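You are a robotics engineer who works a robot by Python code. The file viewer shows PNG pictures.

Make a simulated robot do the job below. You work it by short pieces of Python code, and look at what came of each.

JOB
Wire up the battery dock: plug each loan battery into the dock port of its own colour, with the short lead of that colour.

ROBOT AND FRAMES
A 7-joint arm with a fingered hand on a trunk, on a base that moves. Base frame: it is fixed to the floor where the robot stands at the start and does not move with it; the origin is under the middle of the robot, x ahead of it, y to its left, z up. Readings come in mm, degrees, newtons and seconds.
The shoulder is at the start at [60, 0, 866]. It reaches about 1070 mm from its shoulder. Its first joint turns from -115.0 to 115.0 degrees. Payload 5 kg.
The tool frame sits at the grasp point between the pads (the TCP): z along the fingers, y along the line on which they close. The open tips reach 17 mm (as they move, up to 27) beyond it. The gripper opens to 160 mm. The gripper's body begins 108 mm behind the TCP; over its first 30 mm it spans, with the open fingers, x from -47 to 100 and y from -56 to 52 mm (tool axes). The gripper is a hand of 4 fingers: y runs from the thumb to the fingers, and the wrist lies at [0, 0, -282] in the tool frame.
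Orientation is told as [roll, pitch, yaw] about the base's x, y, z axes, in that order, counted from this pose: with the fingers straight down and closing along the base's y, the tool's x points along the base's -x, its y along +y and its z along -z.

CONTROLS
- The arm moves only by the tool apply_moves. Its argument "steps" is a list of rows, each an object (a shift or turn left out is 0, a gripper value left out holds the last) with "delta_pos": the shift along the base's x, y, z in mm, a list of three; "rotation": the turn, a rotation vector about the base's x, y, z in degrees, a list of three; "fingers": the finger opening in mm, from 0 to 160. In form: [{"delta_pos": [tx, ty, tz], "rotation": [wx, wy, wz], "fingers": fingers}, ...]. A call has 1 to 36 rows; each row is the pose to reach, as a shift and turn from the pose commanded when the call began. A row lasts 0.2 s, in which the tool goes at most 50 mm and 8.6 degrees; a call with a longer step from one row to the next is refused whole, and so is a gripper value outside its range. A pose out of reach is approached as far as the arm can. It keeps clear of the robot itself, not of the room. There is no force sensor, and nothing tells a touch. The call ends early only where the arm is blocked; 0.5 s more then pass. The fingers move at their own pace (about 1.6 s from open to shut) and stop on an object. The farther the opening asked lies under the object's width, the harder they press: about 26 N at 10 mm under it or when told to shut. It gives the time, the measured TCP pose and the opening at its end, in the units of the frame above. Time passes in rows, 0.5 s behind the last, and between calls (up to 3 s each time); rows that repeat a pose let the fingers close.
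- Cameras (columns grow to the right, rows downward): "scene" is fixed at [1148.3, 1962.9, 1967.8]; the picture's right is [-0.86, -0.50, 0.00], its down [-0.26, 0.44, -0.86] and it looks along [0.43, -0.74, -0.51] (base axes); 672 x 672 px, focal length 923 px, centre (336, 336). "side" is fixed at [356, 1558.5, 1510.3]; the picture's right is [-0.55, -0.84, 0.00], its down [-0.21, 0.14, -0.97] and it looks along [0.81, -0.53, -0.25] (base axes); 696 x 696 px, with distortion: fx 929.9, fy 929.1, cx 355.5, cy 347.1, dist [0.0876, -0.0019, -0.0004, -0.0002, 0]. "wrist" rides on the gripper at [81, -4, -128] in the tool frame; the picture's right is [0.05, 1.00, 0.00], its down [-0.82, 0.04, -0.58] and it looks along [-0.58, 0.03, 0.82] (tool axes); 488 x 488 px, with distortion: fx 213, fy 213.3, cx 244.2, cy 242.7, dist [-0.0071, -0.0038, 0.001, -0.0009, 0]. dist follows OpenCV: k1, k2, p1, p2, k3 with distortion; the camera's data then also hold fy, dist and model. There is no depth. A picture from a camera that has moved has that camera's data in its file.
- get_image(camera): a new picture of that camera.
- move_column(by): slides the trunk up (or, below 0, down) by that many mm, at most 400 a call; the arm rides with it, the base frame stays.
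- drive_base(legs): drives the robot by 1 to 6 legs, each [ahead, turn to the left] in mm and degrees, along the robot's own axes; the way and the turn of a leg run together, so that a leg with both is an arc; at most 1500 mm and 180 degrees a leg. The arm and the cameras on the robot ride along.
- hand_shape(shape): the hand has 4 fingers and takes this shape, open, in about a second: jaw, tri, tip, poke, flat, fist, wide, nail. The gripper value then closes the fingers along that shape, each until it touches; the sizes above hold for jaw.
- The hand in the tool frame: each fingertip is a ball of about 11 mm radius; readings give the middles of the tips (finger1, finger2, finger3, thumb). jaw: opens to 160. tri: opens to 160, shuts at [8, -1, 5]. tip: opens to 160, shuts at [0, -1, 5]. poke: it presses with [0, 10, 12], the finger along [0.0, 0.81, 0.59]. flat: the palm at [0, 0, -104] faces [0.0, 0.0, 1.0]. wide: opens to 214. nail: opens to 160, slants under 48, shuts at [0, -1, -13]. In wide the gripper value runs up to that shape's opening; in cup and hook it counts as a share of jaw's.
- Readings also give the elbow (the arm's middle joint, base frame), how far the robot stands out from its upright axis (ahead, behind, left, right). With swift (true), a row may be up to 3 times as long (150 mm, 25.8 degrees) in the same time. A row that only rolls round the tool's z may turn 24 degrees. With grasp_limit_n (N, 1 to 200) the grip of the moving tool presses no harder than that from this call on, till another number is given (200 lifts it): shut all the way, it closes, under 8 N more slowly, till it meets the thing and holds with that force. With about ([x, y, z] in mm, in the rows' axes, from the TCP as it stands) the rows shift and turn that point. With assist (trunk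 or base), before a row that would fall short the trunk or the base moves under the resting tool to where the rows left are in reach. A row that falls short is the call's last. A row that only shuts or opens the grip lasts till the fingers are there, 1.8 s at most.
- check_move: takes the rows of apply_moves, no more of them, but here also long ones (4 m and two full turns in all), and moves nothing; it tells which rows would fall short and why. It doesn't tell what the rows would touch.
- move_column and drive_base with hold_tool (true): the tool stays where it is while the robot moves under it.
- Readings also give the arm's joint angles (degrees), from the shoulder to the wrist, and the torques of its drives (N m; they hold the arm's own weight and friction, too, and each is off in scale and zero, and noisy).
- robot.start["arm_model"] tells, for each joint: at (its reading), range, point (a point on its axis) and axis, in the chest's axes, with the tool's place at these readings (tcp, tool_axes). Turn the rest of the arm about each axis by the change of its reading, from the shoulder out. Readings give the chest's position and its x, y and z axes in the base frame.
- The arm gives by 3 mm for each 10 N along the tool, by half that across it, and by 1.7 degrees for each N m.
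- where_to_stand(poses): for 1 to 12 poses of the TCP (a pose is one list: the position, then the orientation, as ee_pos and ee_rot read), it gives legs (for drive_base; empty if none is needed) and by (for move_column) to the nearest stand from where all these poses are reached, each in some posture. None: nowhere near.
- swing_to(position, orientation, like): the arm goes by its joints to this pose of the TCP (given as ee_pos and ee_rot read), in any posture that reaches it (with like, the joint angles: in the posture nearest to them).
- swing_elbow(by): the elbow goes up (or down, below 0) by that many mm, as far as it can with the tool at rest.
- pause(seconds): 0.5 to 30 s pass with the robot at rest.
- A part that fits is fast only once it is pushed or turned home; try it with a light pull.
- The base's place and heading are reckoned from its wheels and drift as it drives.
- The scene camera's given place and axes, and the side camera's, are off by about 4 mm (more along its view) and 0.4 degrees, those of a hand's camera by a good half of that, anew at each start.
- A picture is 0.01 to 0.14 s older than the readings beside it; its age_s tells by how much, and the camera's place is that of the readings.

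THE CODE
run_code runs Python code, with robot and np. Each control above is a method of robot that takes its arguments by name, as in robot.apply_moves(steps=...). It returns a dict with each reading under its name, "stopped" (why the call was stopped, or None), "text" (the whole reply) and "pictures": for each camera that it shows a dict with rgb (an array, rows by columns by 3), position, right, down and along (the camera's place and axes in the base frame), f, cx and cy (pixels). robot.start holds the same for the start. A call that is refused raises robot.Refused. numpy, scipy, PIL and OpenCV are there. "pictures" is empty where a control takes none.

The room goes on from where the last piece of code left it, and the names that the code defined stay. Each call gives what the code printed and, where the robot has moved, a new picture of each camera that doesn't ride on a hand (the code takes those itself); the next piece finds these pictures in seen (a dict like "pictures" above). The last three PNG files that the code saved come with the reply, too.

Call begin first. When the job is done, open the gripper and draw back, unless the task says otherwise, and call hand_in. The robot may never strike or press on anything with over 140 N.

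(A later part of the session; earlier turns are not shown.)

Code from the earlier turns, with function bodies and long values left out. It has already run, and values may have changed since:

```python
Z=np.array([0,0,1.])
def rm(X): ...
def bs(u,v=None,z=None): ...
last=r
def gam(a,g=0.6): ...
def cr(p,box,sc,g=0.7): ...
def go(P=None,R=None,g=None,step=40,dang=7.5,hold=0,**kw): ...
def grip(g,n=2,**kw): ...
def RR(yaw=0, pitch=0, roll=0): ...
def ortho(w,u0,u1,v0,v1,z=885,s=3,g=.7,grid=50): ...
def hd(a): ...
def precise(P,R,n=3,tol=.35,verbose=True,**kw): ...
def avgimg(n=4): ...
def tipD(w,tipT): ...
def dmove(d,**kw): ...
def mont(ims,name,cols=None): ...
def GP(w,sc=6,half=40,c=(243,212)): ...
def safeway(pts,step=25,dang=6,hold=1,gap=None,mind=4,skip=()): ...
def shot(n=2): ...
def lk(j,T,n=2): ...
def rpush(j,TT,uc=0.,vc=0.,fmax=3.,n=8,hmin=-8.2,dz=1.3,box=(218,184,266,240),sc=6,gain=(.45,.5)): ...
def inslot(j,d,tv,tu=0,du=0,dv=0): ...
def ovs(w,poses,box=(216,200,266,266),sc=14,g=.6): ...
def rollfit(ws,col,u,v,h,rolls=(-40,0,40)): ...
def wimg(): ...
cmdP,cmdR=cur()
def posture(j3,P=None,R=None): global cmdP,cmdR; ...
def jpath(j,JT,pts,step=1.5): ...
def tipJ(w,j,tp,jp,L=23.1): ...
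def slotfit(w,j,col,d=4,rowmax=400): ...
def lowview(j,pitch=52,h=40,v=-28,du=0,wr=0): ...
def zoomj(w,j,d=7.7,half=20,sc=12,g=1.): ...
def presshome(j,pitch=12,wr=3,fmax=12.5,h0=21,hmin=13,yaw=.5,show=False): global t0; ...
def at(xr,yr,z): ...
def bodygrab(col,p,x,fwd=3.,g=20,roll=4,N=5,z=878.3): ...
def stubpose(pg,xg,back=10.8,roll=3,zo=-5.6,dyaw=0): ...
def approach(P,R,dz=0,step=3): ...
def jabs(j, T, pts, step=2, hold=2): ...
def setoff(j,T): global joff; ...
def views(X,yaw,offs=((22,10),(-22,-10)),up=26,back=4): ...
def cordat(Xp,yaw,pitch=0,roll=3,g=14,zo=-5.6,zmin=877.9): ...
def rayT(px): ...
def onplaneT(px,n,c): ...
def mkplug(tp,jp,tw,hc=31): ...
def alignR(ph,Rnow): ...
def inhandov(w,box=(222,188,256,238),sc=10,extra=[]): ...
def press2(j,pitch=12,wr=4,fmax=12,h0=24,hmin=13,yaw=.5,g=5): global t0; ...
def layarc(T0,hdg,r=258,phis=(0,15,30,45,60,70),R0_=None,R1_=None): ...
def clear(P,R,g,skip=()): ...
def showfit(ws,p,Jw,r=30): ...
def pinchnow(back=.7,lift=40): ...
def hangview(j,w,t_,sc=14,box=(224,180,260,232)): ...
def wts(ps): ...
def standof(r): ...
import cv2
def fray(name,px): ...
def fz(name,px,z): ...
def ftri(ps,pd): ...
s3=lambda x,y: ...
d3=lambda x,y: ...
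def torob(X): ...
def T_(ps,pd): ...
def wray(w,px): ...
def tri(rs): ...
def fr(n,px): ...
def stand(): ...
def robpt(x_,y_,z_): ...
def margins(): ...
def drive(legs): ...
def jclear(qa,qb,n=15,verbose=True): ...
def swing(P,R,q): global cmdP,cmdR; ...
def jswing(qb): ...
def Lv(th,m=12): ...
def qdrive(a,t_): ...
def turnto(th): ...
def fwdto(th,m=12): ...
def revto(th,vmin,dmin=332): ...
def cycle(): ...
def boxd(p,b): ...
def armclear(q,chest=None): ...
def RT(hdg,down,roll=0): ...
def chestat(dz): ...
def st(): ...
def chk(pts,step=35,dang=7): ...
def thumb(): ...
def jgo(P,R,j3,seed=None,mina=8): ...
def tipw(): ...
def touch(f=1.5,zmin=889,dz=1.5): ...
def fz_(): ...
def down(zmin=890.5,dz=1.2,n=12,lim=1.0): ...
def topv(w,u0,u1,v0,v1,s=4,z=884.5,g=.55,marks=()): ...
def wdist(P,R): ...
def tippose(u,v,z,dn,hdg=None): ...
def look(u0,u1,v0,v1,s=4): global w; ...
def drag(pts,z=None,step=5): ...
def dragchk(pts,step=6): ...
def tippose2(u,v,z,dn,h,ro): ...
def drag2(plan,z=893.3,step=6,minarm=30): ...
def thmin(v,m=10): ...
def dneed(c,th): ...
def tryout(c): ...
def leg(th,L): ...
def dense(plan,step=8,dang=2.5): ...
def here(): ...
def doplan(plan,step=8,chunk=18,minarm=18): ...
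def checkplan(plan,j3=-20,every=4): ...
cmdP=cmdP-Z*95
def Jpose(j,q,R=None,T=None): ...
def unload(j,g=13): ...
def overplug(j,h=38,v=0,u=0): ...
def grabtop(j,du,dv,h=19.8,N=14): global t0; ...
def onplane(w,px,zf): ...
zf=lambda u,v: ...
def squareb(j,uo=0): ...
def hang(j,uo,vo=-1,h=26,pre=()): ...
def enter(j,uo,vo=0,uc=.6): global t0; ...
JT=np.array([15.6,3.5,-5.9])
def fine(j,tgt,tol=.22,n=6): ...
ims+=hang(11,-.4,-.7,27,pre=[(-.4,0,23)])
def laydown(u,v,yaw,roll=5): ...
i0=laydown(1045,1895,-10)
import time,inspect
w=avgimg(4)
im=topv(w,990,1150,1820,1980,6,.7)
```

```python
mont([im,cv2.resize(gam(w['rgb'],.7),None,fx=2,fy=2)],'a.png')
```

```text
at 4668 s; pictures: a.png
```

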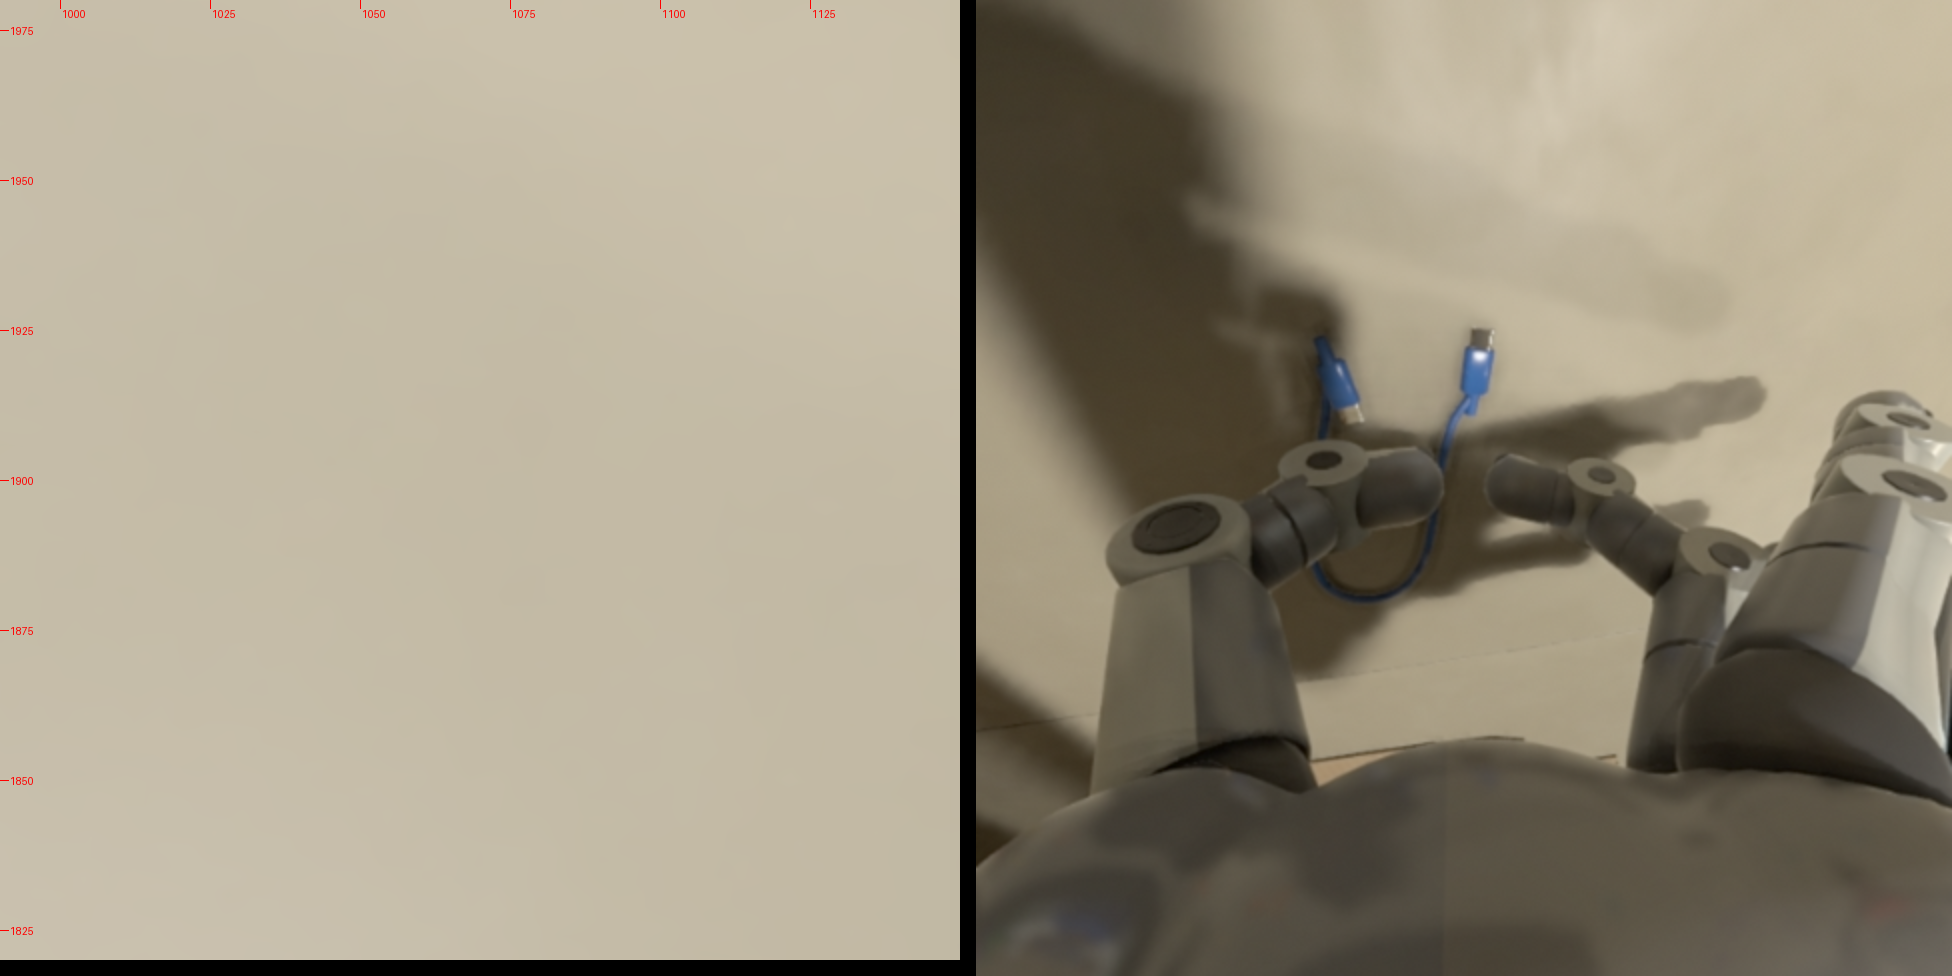

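```python
im=topv(w,1010,1110,1840,1930,s=9,g=.7)
mont([im,cr(w['rgb'],(215,155,275,245),10,.7)],'a.png')
```

```text
at 4668 s; pictures: a.png
```

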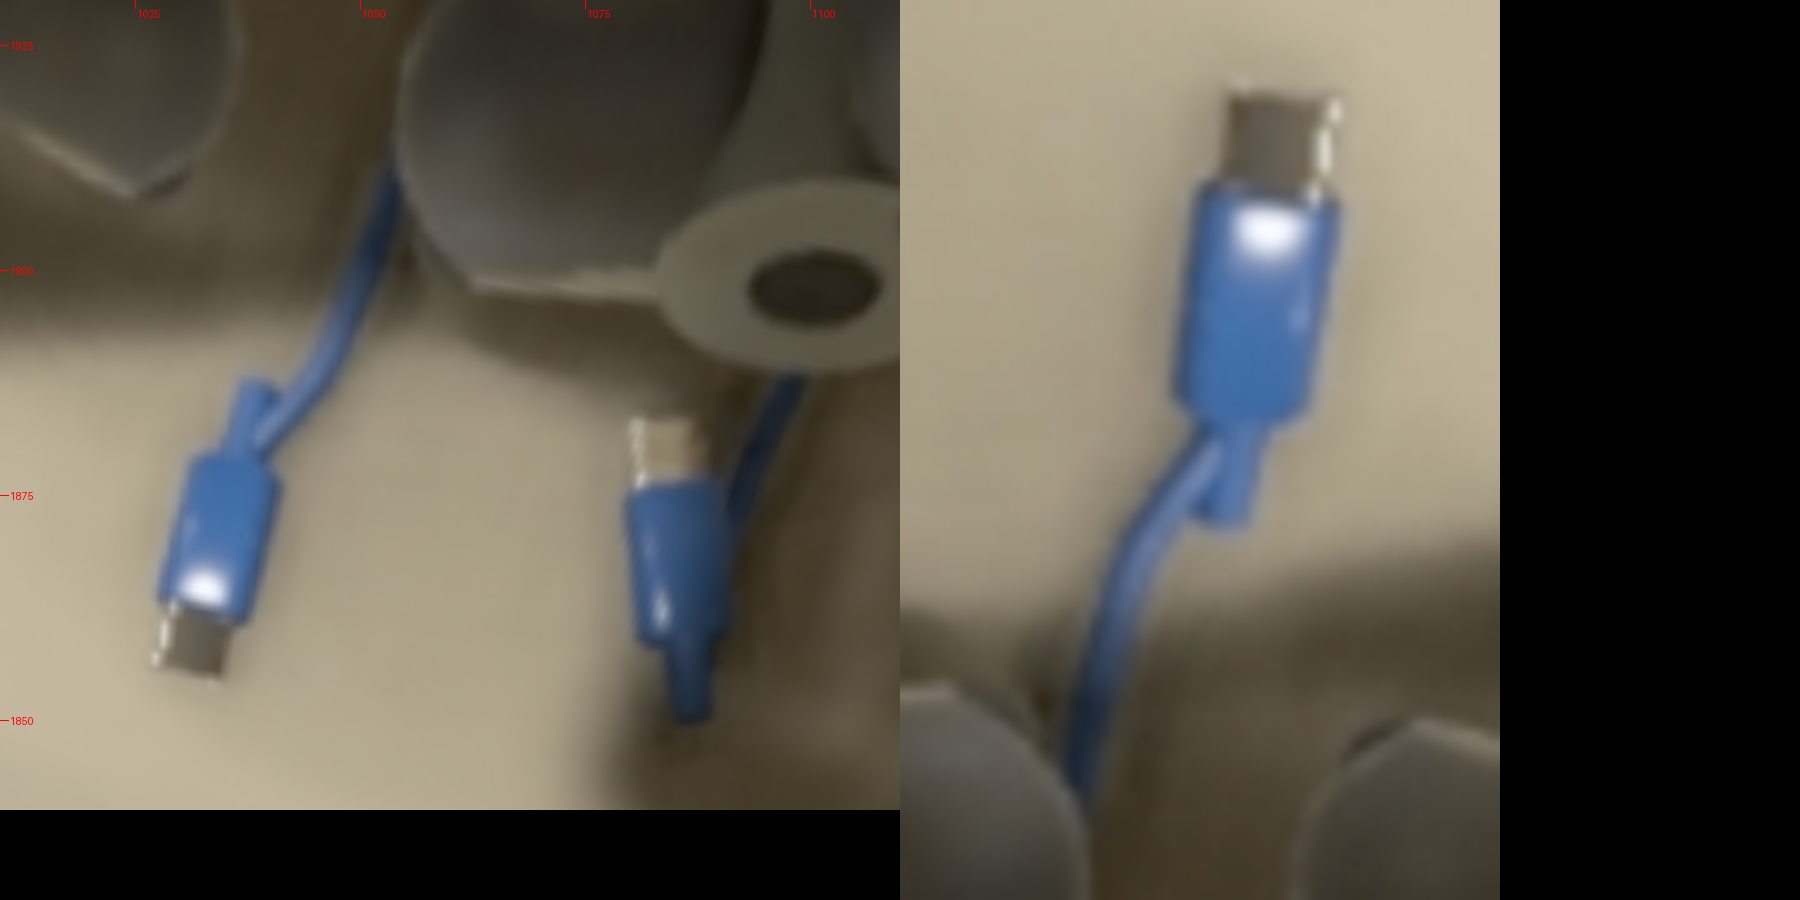

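```python
ws=views(bs(1044,1887,884.5),-40,offs=((0,10),(0,-2)))
p,x=rollfit(ws,'blue',1032,1863,256,rolls=(-15,0,15));Jw=p[0]-15.4*p[1][:,0];print(x,rm(Jw));showfit(ws,p,Jw)
```

```text
min dock ('bats', 81.8, [88, -4, -137]) [1045.79 1892.53  909.4 ] furn ('shelf1', 76.9, [0, 0, -290]) [1046.57 1890.06  910.5 ]
min dock ('bats', 88.1, [88, -4, -137]) [1046.57 1890.06  910.5 ] furn ('shelf1', 88.4, [0, 0, -290]) [1046.57 1890.06  910.5 ]
fit [1034.63 1870.46  882.06  253.49    0.     -0.18] 78.7
fit [1034.68 1870.58  881.83  253.5    -0.      4.35] 79.3
fit [1034.68 1870.59  881.8   253.78    0.     -9.5 ] 73.8
[1034.68 1870.58  881.83  253.5    -0.      4.35] [1036.87 1877.96  881.83]
at 4672 s; pictures: scene, side, a.png
```

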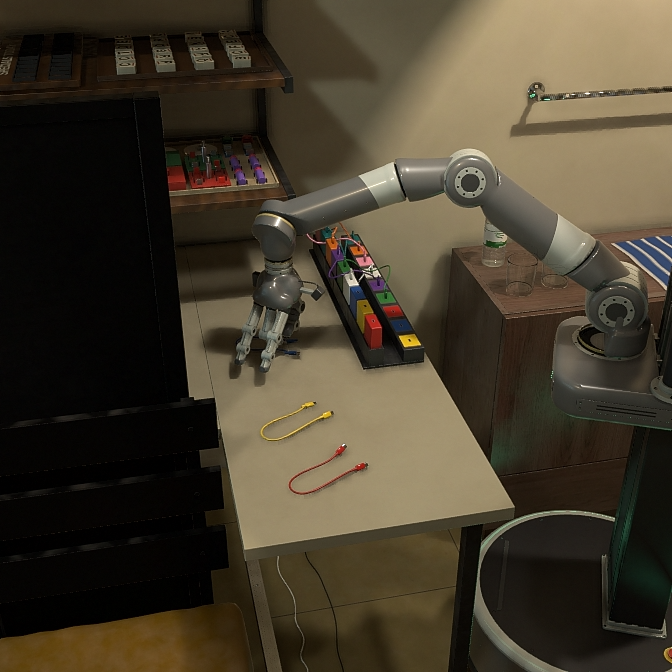

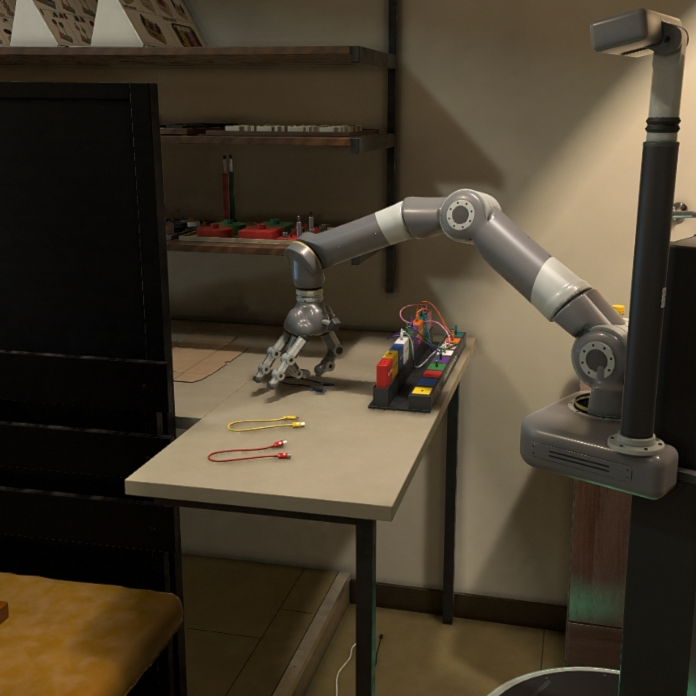

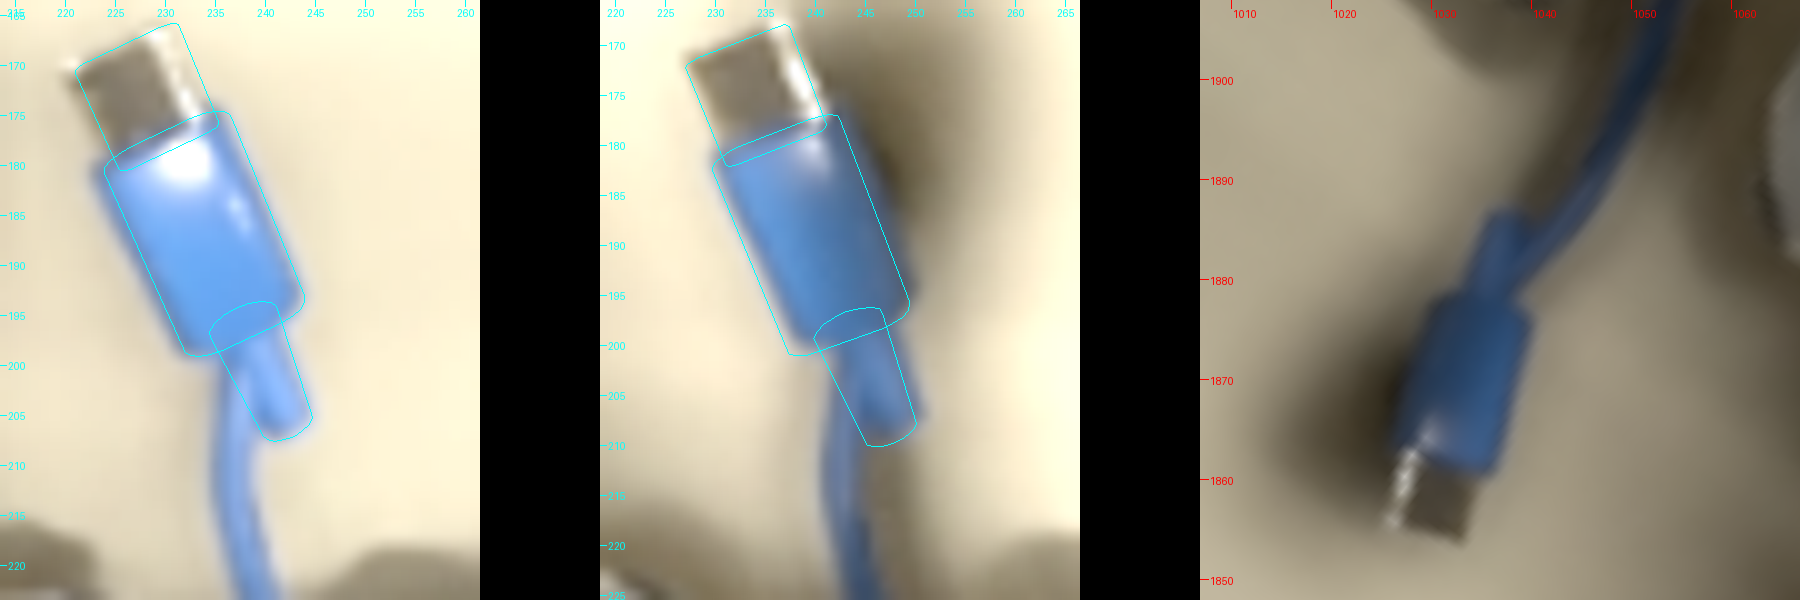

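```python
Jw=bs(1035.8,1878.3,885.5);Xp=Jw+hd(48)*12.5;Xp[2]=884.5
w=cordat(Xp,-39,roll=4)
q=rm(Jw);mont([GP(w,9),ortho(w,q[0]-25,q[0]+35,q[1]-30,q[1]+30,z=885,s=12,grid=10)],'a.png')
```

```text
min dock ('bats', 82.2, [88, -4, -137]) [1044.44 1889.03  894.69] furn ('shelf1', 101.8, [0, 0, -290]) [1044.44 1889.03  894.69]
min dock ('bats', 77.3, [88, -4, -137]) [1044.44 1889.03  883.69] furn ('shelf1', 101.8, [0, 0, -290]) [1044.44 1889.03  891.94]
[1041.98 1889.18  881.03] pinch pt [-0.17 -2.48 -3.63] J [12.31 -1.81 -4.66]
at 4676 s; pictures: scene, side, a.png
```

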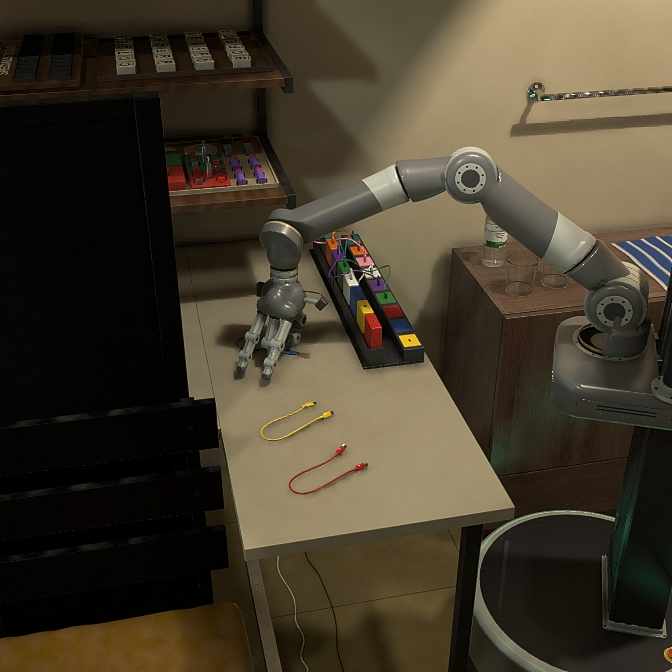

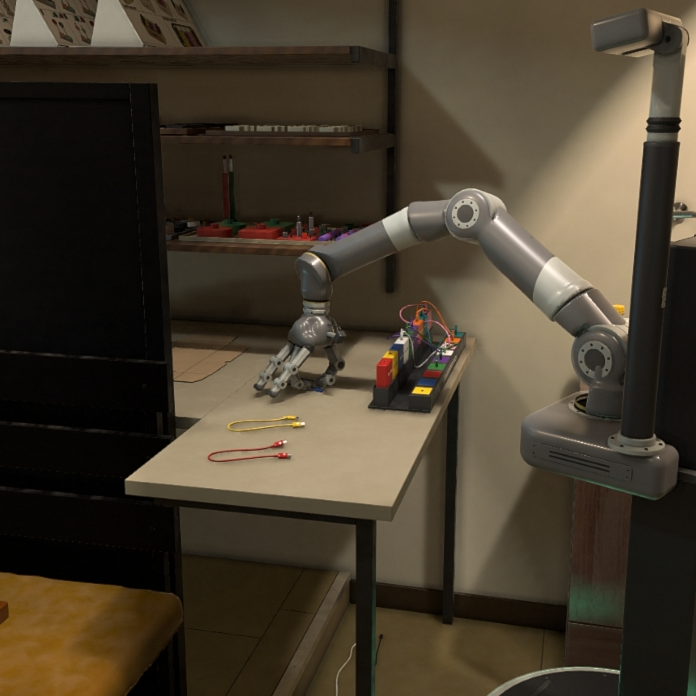

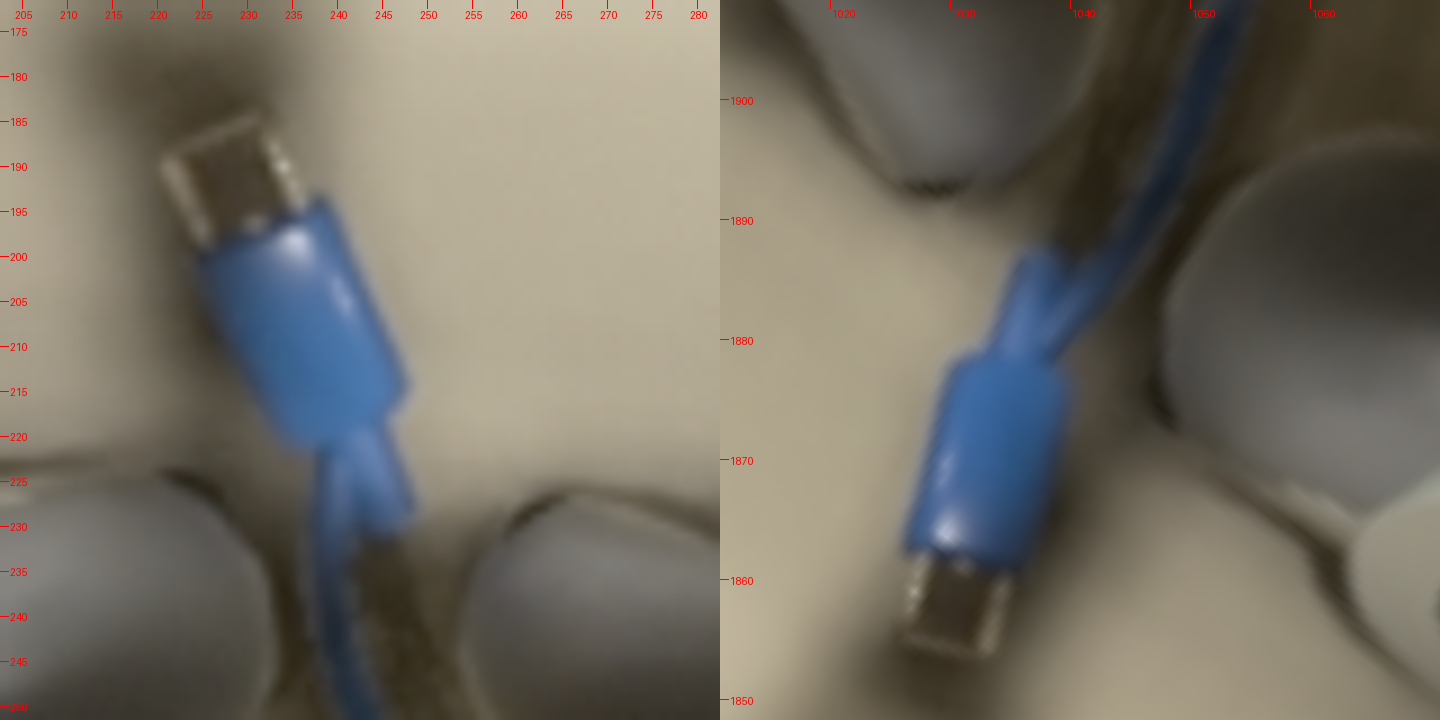

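```python
pinchnow(-.5)
```

```text
shut 19.7
19.7
at 4682 s; pictures: scene, side, a.png
```

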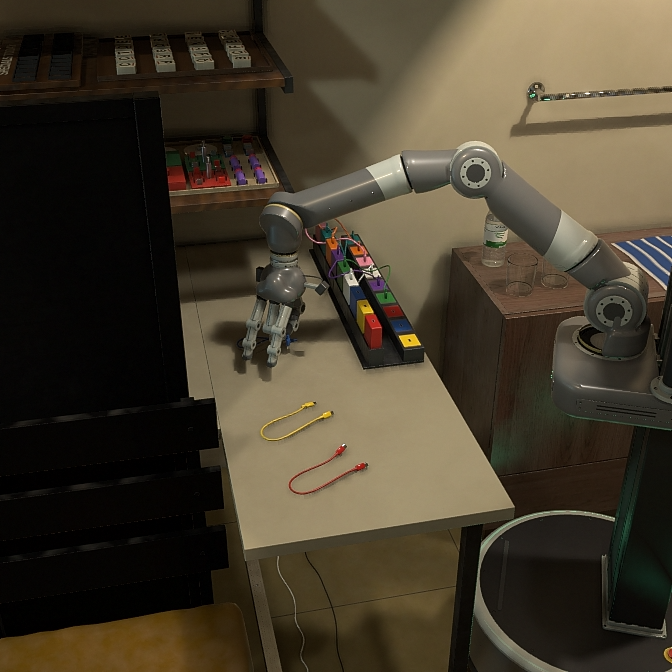

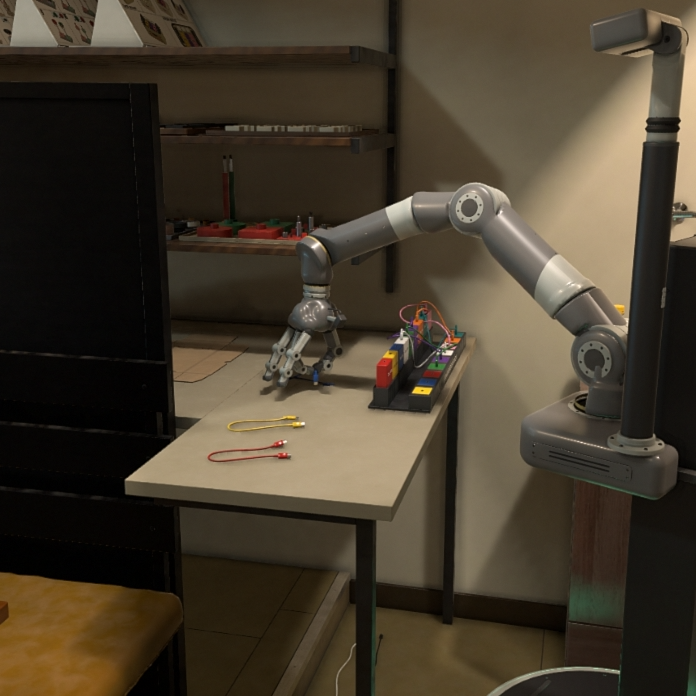

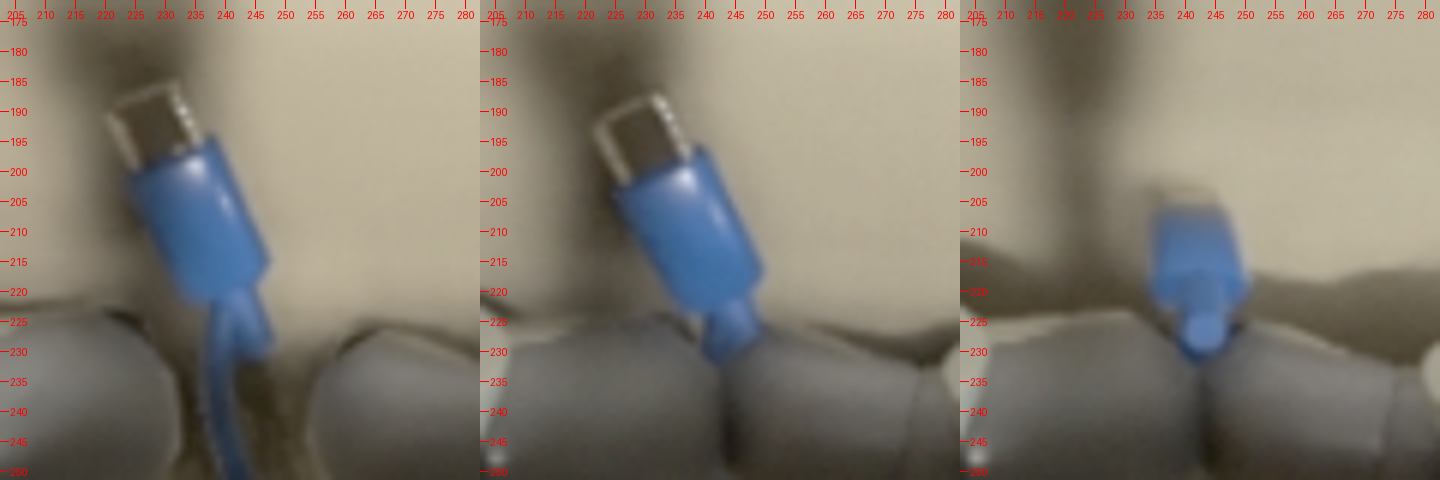

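```python
print(last['joint_angles'] if 'joint_angles' in last else last.keys())
JT=np.array([12.5,-.5,-4.1]);j=11
print(JT,rm(Jpose(j,(0,-22,40))[0]))
w=avgimg(2);mont([GP(w,8)],'a.png')
```

```text
dict_keys(['stopped', 'text', 'clock', 'ee_pos', 'ee_rot', 'finger_gap', 'shape', 'fingertips', 'joint angles', 'joint torques', 'elbow', "joints allow a turn about the tool's z of", 'trunk travel left (down, up)', 'robot x, y, heading', 'stands out', 'chest position', 'chest axes', 'pictures', 'corr'])
[12.5 -0.5 -4.1] [1104.3  1697.68 1021.68]
at 4683 s; pictures: a.png
```

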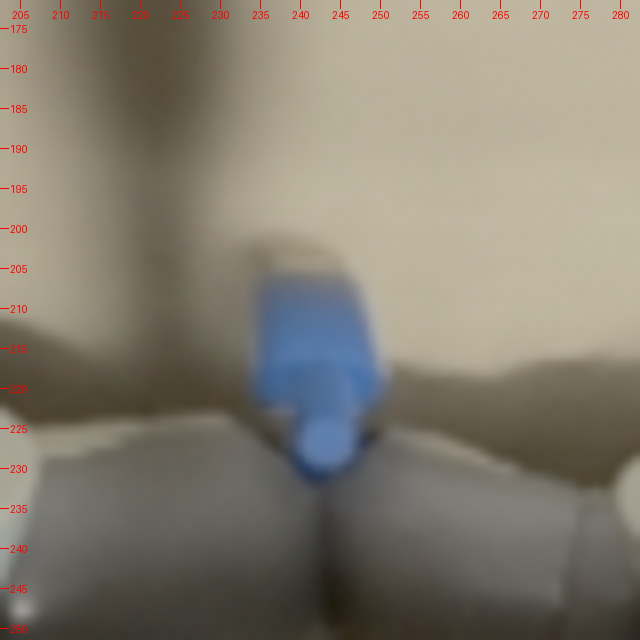

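```python
st()
P1,R1=Jpose(11,(0,60,70));P2,R2=Jpose(11,(0,-22,44))
pts=[(cmdP+Z*90,RR(-20,8,6)),(P1,R1),(P2,R2)]
print(chk(pts))
safeway(pts,step=18,dang=5,hold=3);st()
setoff(11,JT)
w=shot(3);mont([cr(w['rgb'],(205,165,285,245),8,.6),cv2.resize(gam(w['rgb'],.7),None,fx=1.5,fy=1.5)],'a.png')
```

```text
[  5.4  46.5  17.7  67.1 -32.1  78.6 -88.2] elbow [ 959. 1507. 1310.] arm (np.float64(100.7), 'wrist', 'cords') chest 1068.8
10 True 
True
min dock ('plug12', 29.3, [0, -33, -13]) [1104.3  1697.68 1025.68] furn ('bracket', 59.5, [-20, -26, -125]) [1095.95 1793.42 1046.21]
[  52.4   17.3   39.1  104.7   -1.1   62.7 -154.8] elbow [ 947. 1295. 1429.] arm (np.float64(112.0), 'wrist', 'cords') chest 1068.8
joff [0.23 0.28 0.13] [ -0.19 -22.27  43.84]
at 4687 s; pictures: scene, side, a.png
```

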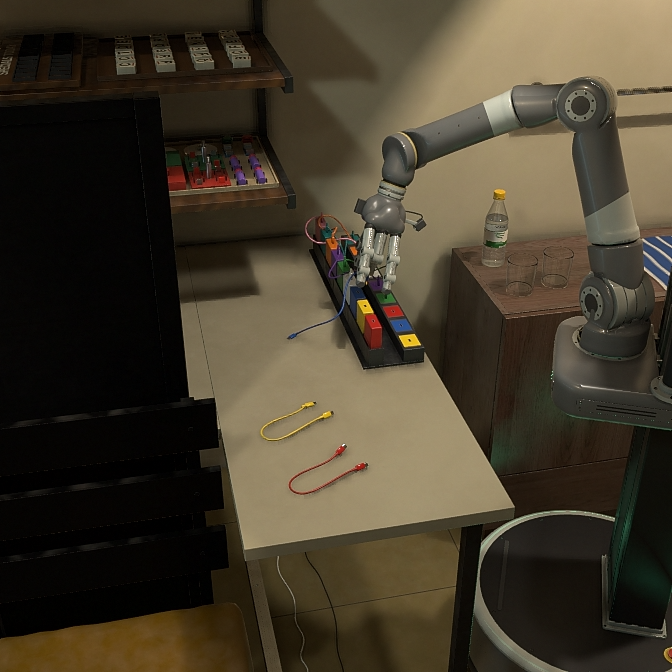

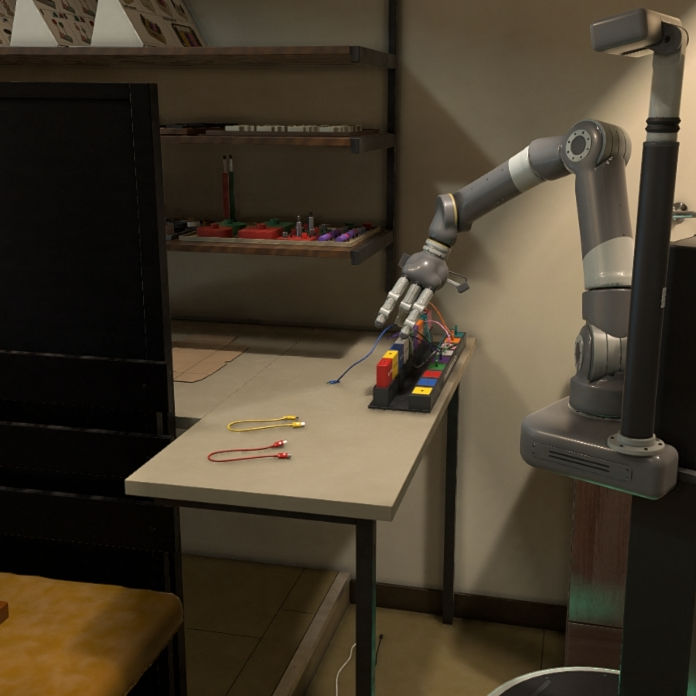

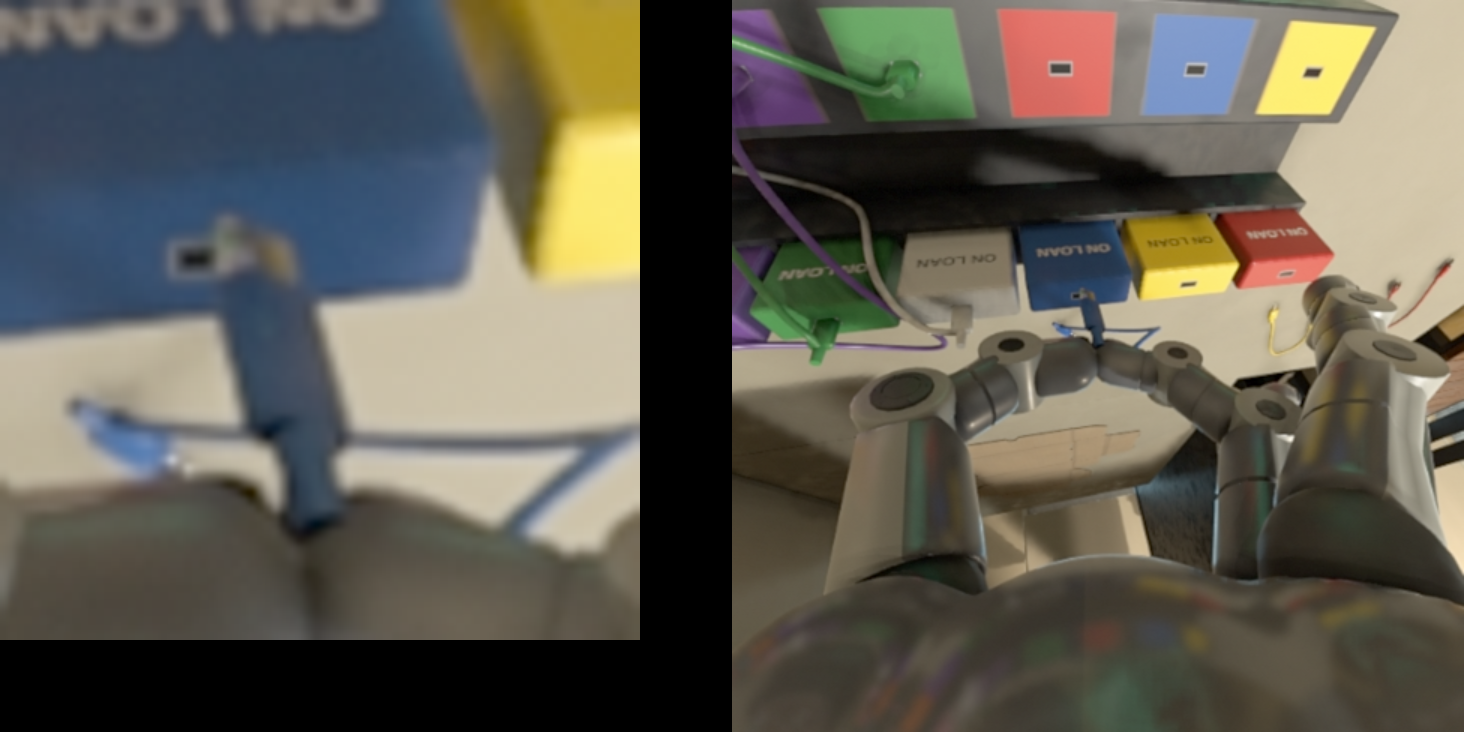

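```python
ims=squareb(11)
ims+=hang(11,0,-1,26,pre=[(0,1,23.5)])
mont(ims,'a.png')
```

```text
[  1.04 -22.86  17.07]
[ 0.76 -6.38 16.2 ]
[ 0.86  2.12 19.12]
[ 0.91 -0.28 25.72]
at 4697 s; pictures: scene, side, a.png
```

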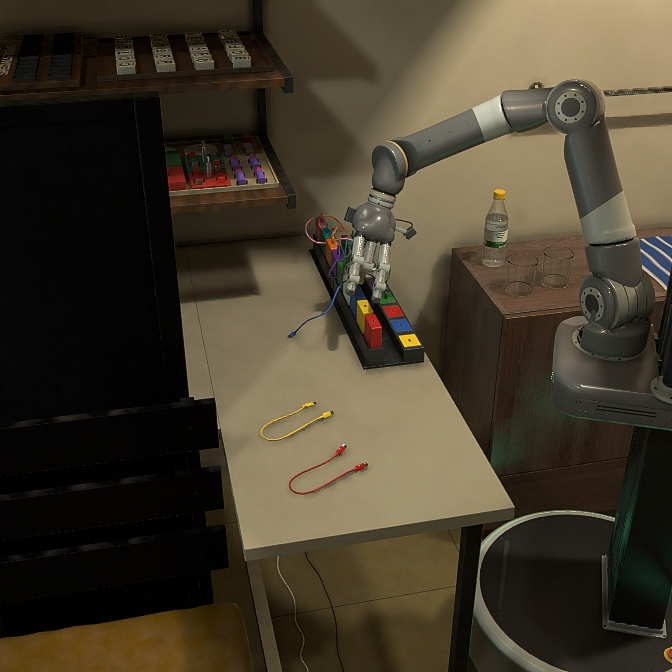

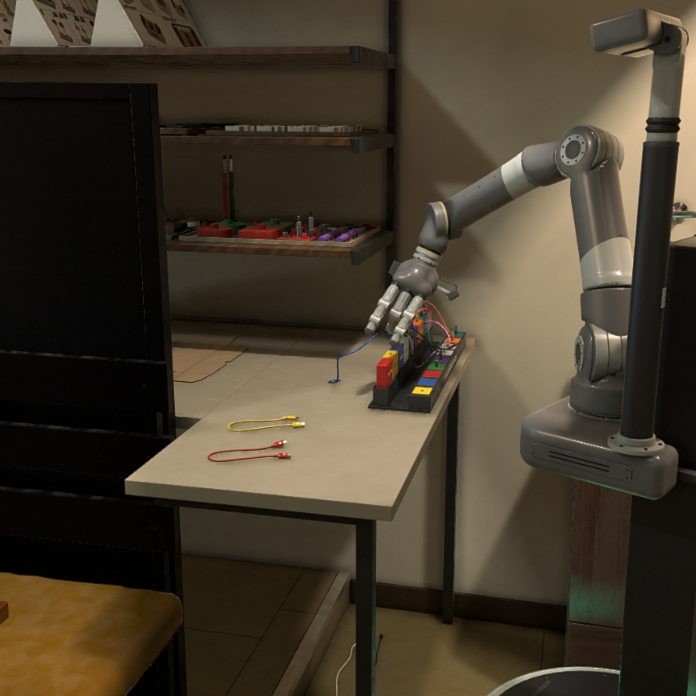

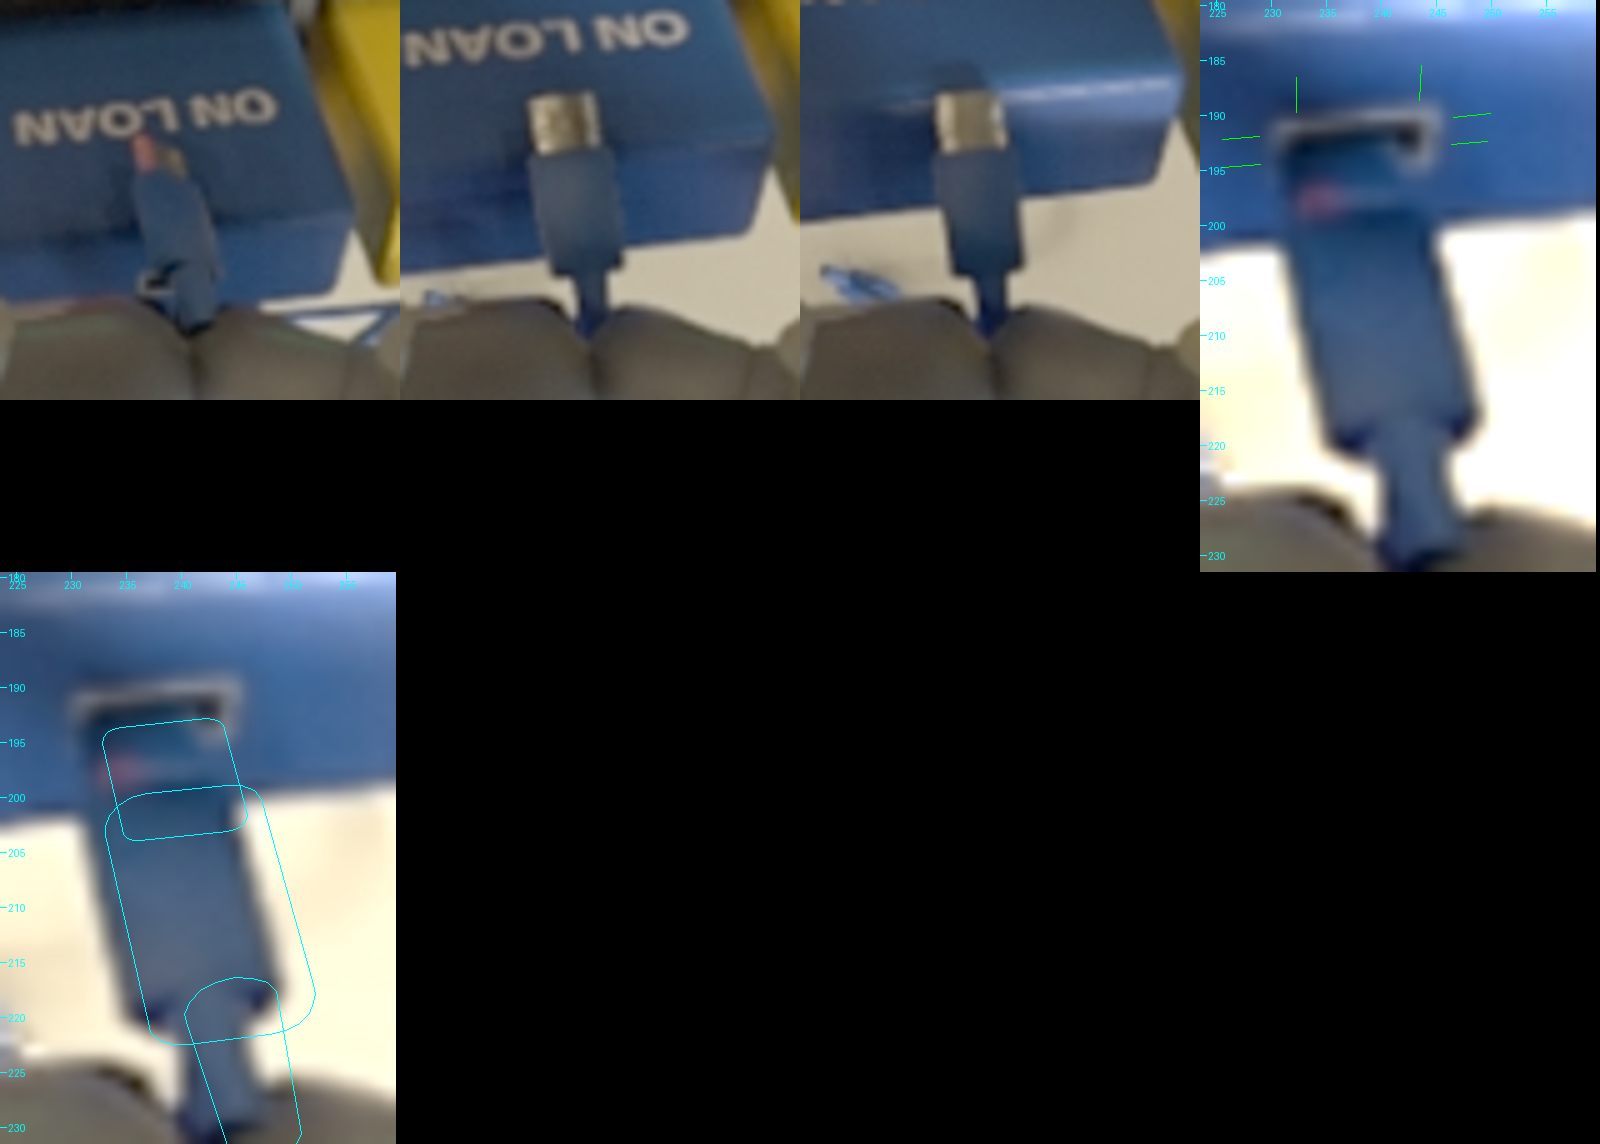

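```python
w,t_=jabs(11,JT,[(-1.5,-1,26)],step=1,hold=4);print(t_)
enter(11,-1.5,-.7,uc=-.5)
```

```text
[-0.17 -0.55 26.43]
[-0.92 -1.7  22.16]
[-1.25 -0.91 21.03]
[-1.26 -0.23 19.29] [ 0.25  0.57 -0.57] 20.2
[-0.25 -0.71 18.79] [ 0.3   0.53 -1.19] 20.2
[-0.54 -0.26 16.93] [ 0.35 -0.81 -1.6 ] 19.9
[-0.7   0.78 16.26] [ 0.93 -1.07 -2.39] 19.9
at 4707 s; pictures: scene, side, a.png
```

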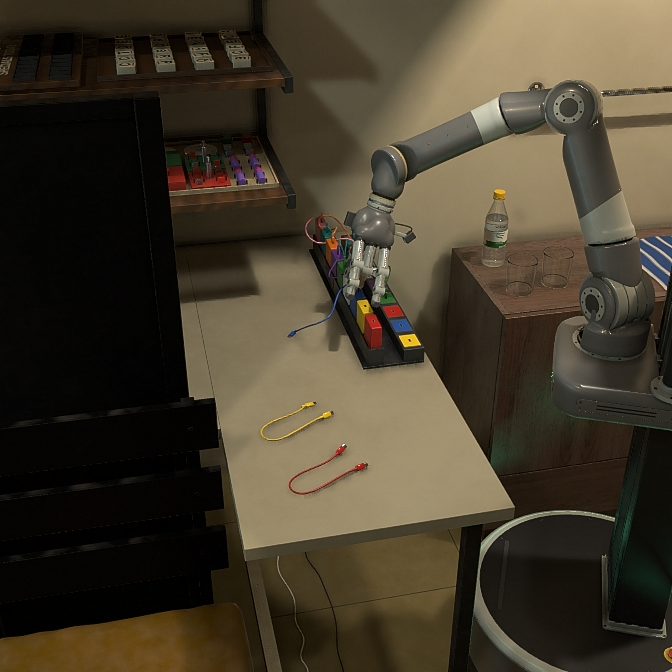

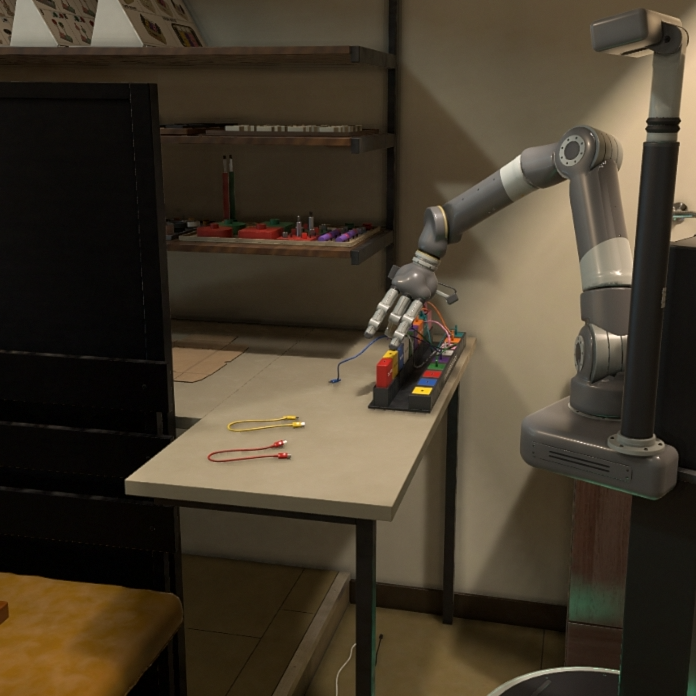

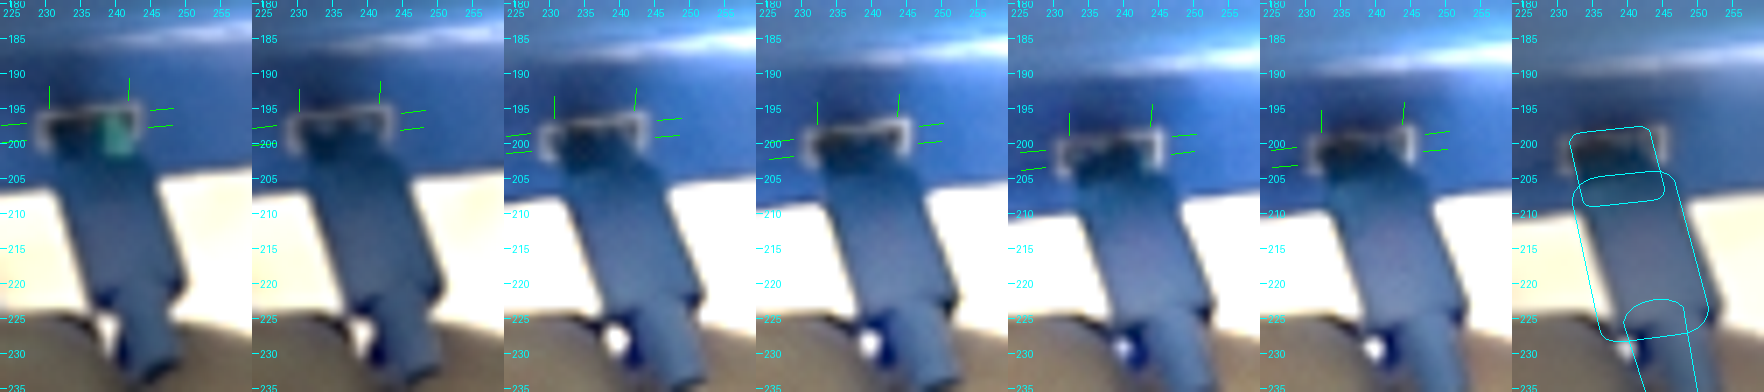

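```python
ims=rpush(11,JT,1.2,.3,fmax=8.5,hmin=9.3,n=7,box=(224,180,260,240),sc=7)
w=shot(3);ims.append(ovs(w,[inslot(11,2.3,0,0)],box=(224,180,260,240),sc=7,g=.6));mont(ims,'a.png')
```

```text
[ 0.46  0.64 16.17] [ 2.11 -1.7  -3.33] 19.9
[ 1.02 -0.2  15.61] [ 2.96 -2.27 -5.24] 19.9
[ 0.69  0.37 14.64] [ 3.3  -0.83 -8.5 ] 19.8
at 4709 s; pictures: scene, side, a.png
```

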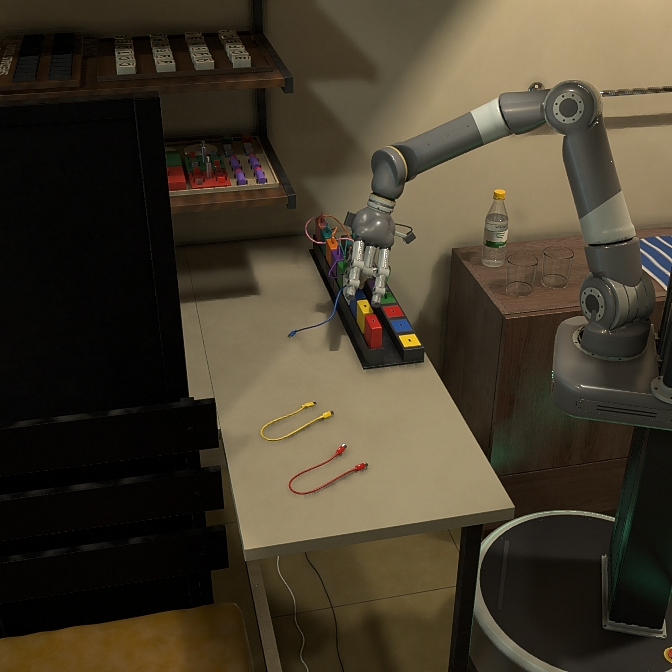

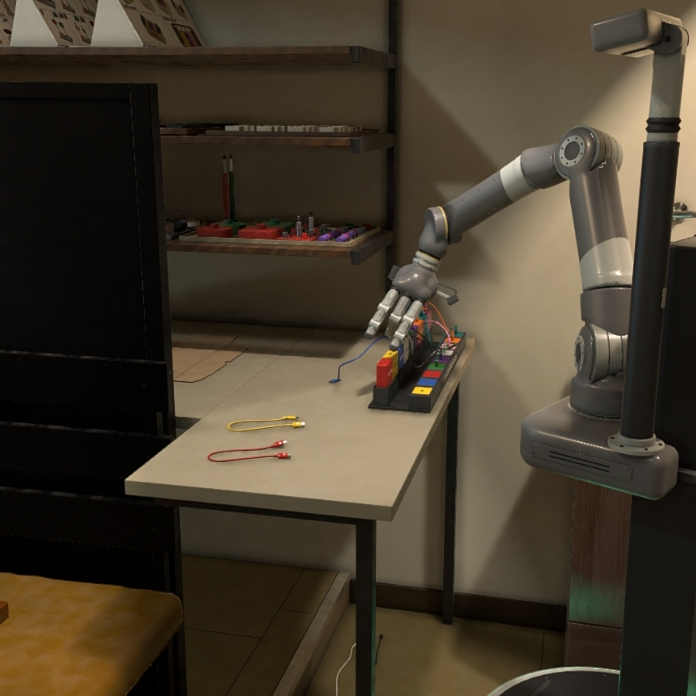

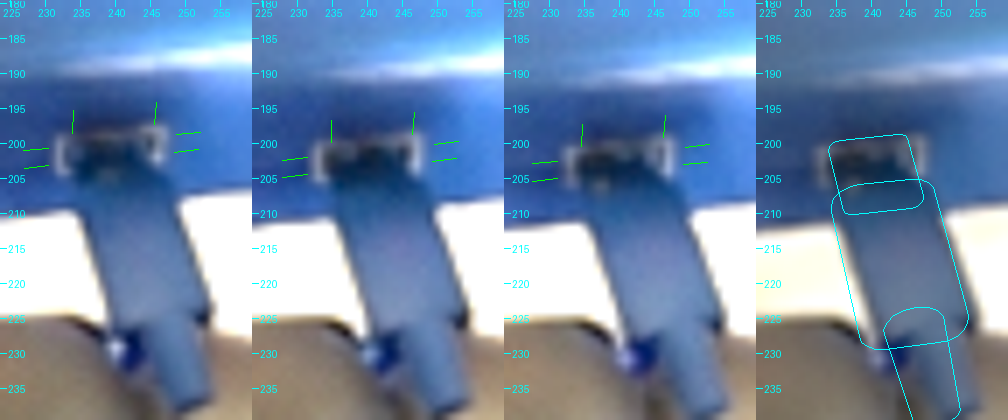

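```python
w=unload(11);i0=ovs(w,[inslot(11,2.3,0,0)],box=(210,170,270,240),sc=9,g=.6)
w=overplug(11,36,-1);mont([i0,ovs(w,[inslot(11,2.3,0,0)],box=(214,170,274,240),sc=9,g=.6)],'a.png')
```

```text
left [ 1.21 -0.89 -1.26]
min dock ('plug12', 16.1, [0, -38, -13]) [1104.68 1718.92 1015.51] furn ('bracket', 100.5, [-20, -26, -125]) [1103.01 1705.88 1019.65]
at 4716 s; pictures: scene, side, a.png
```

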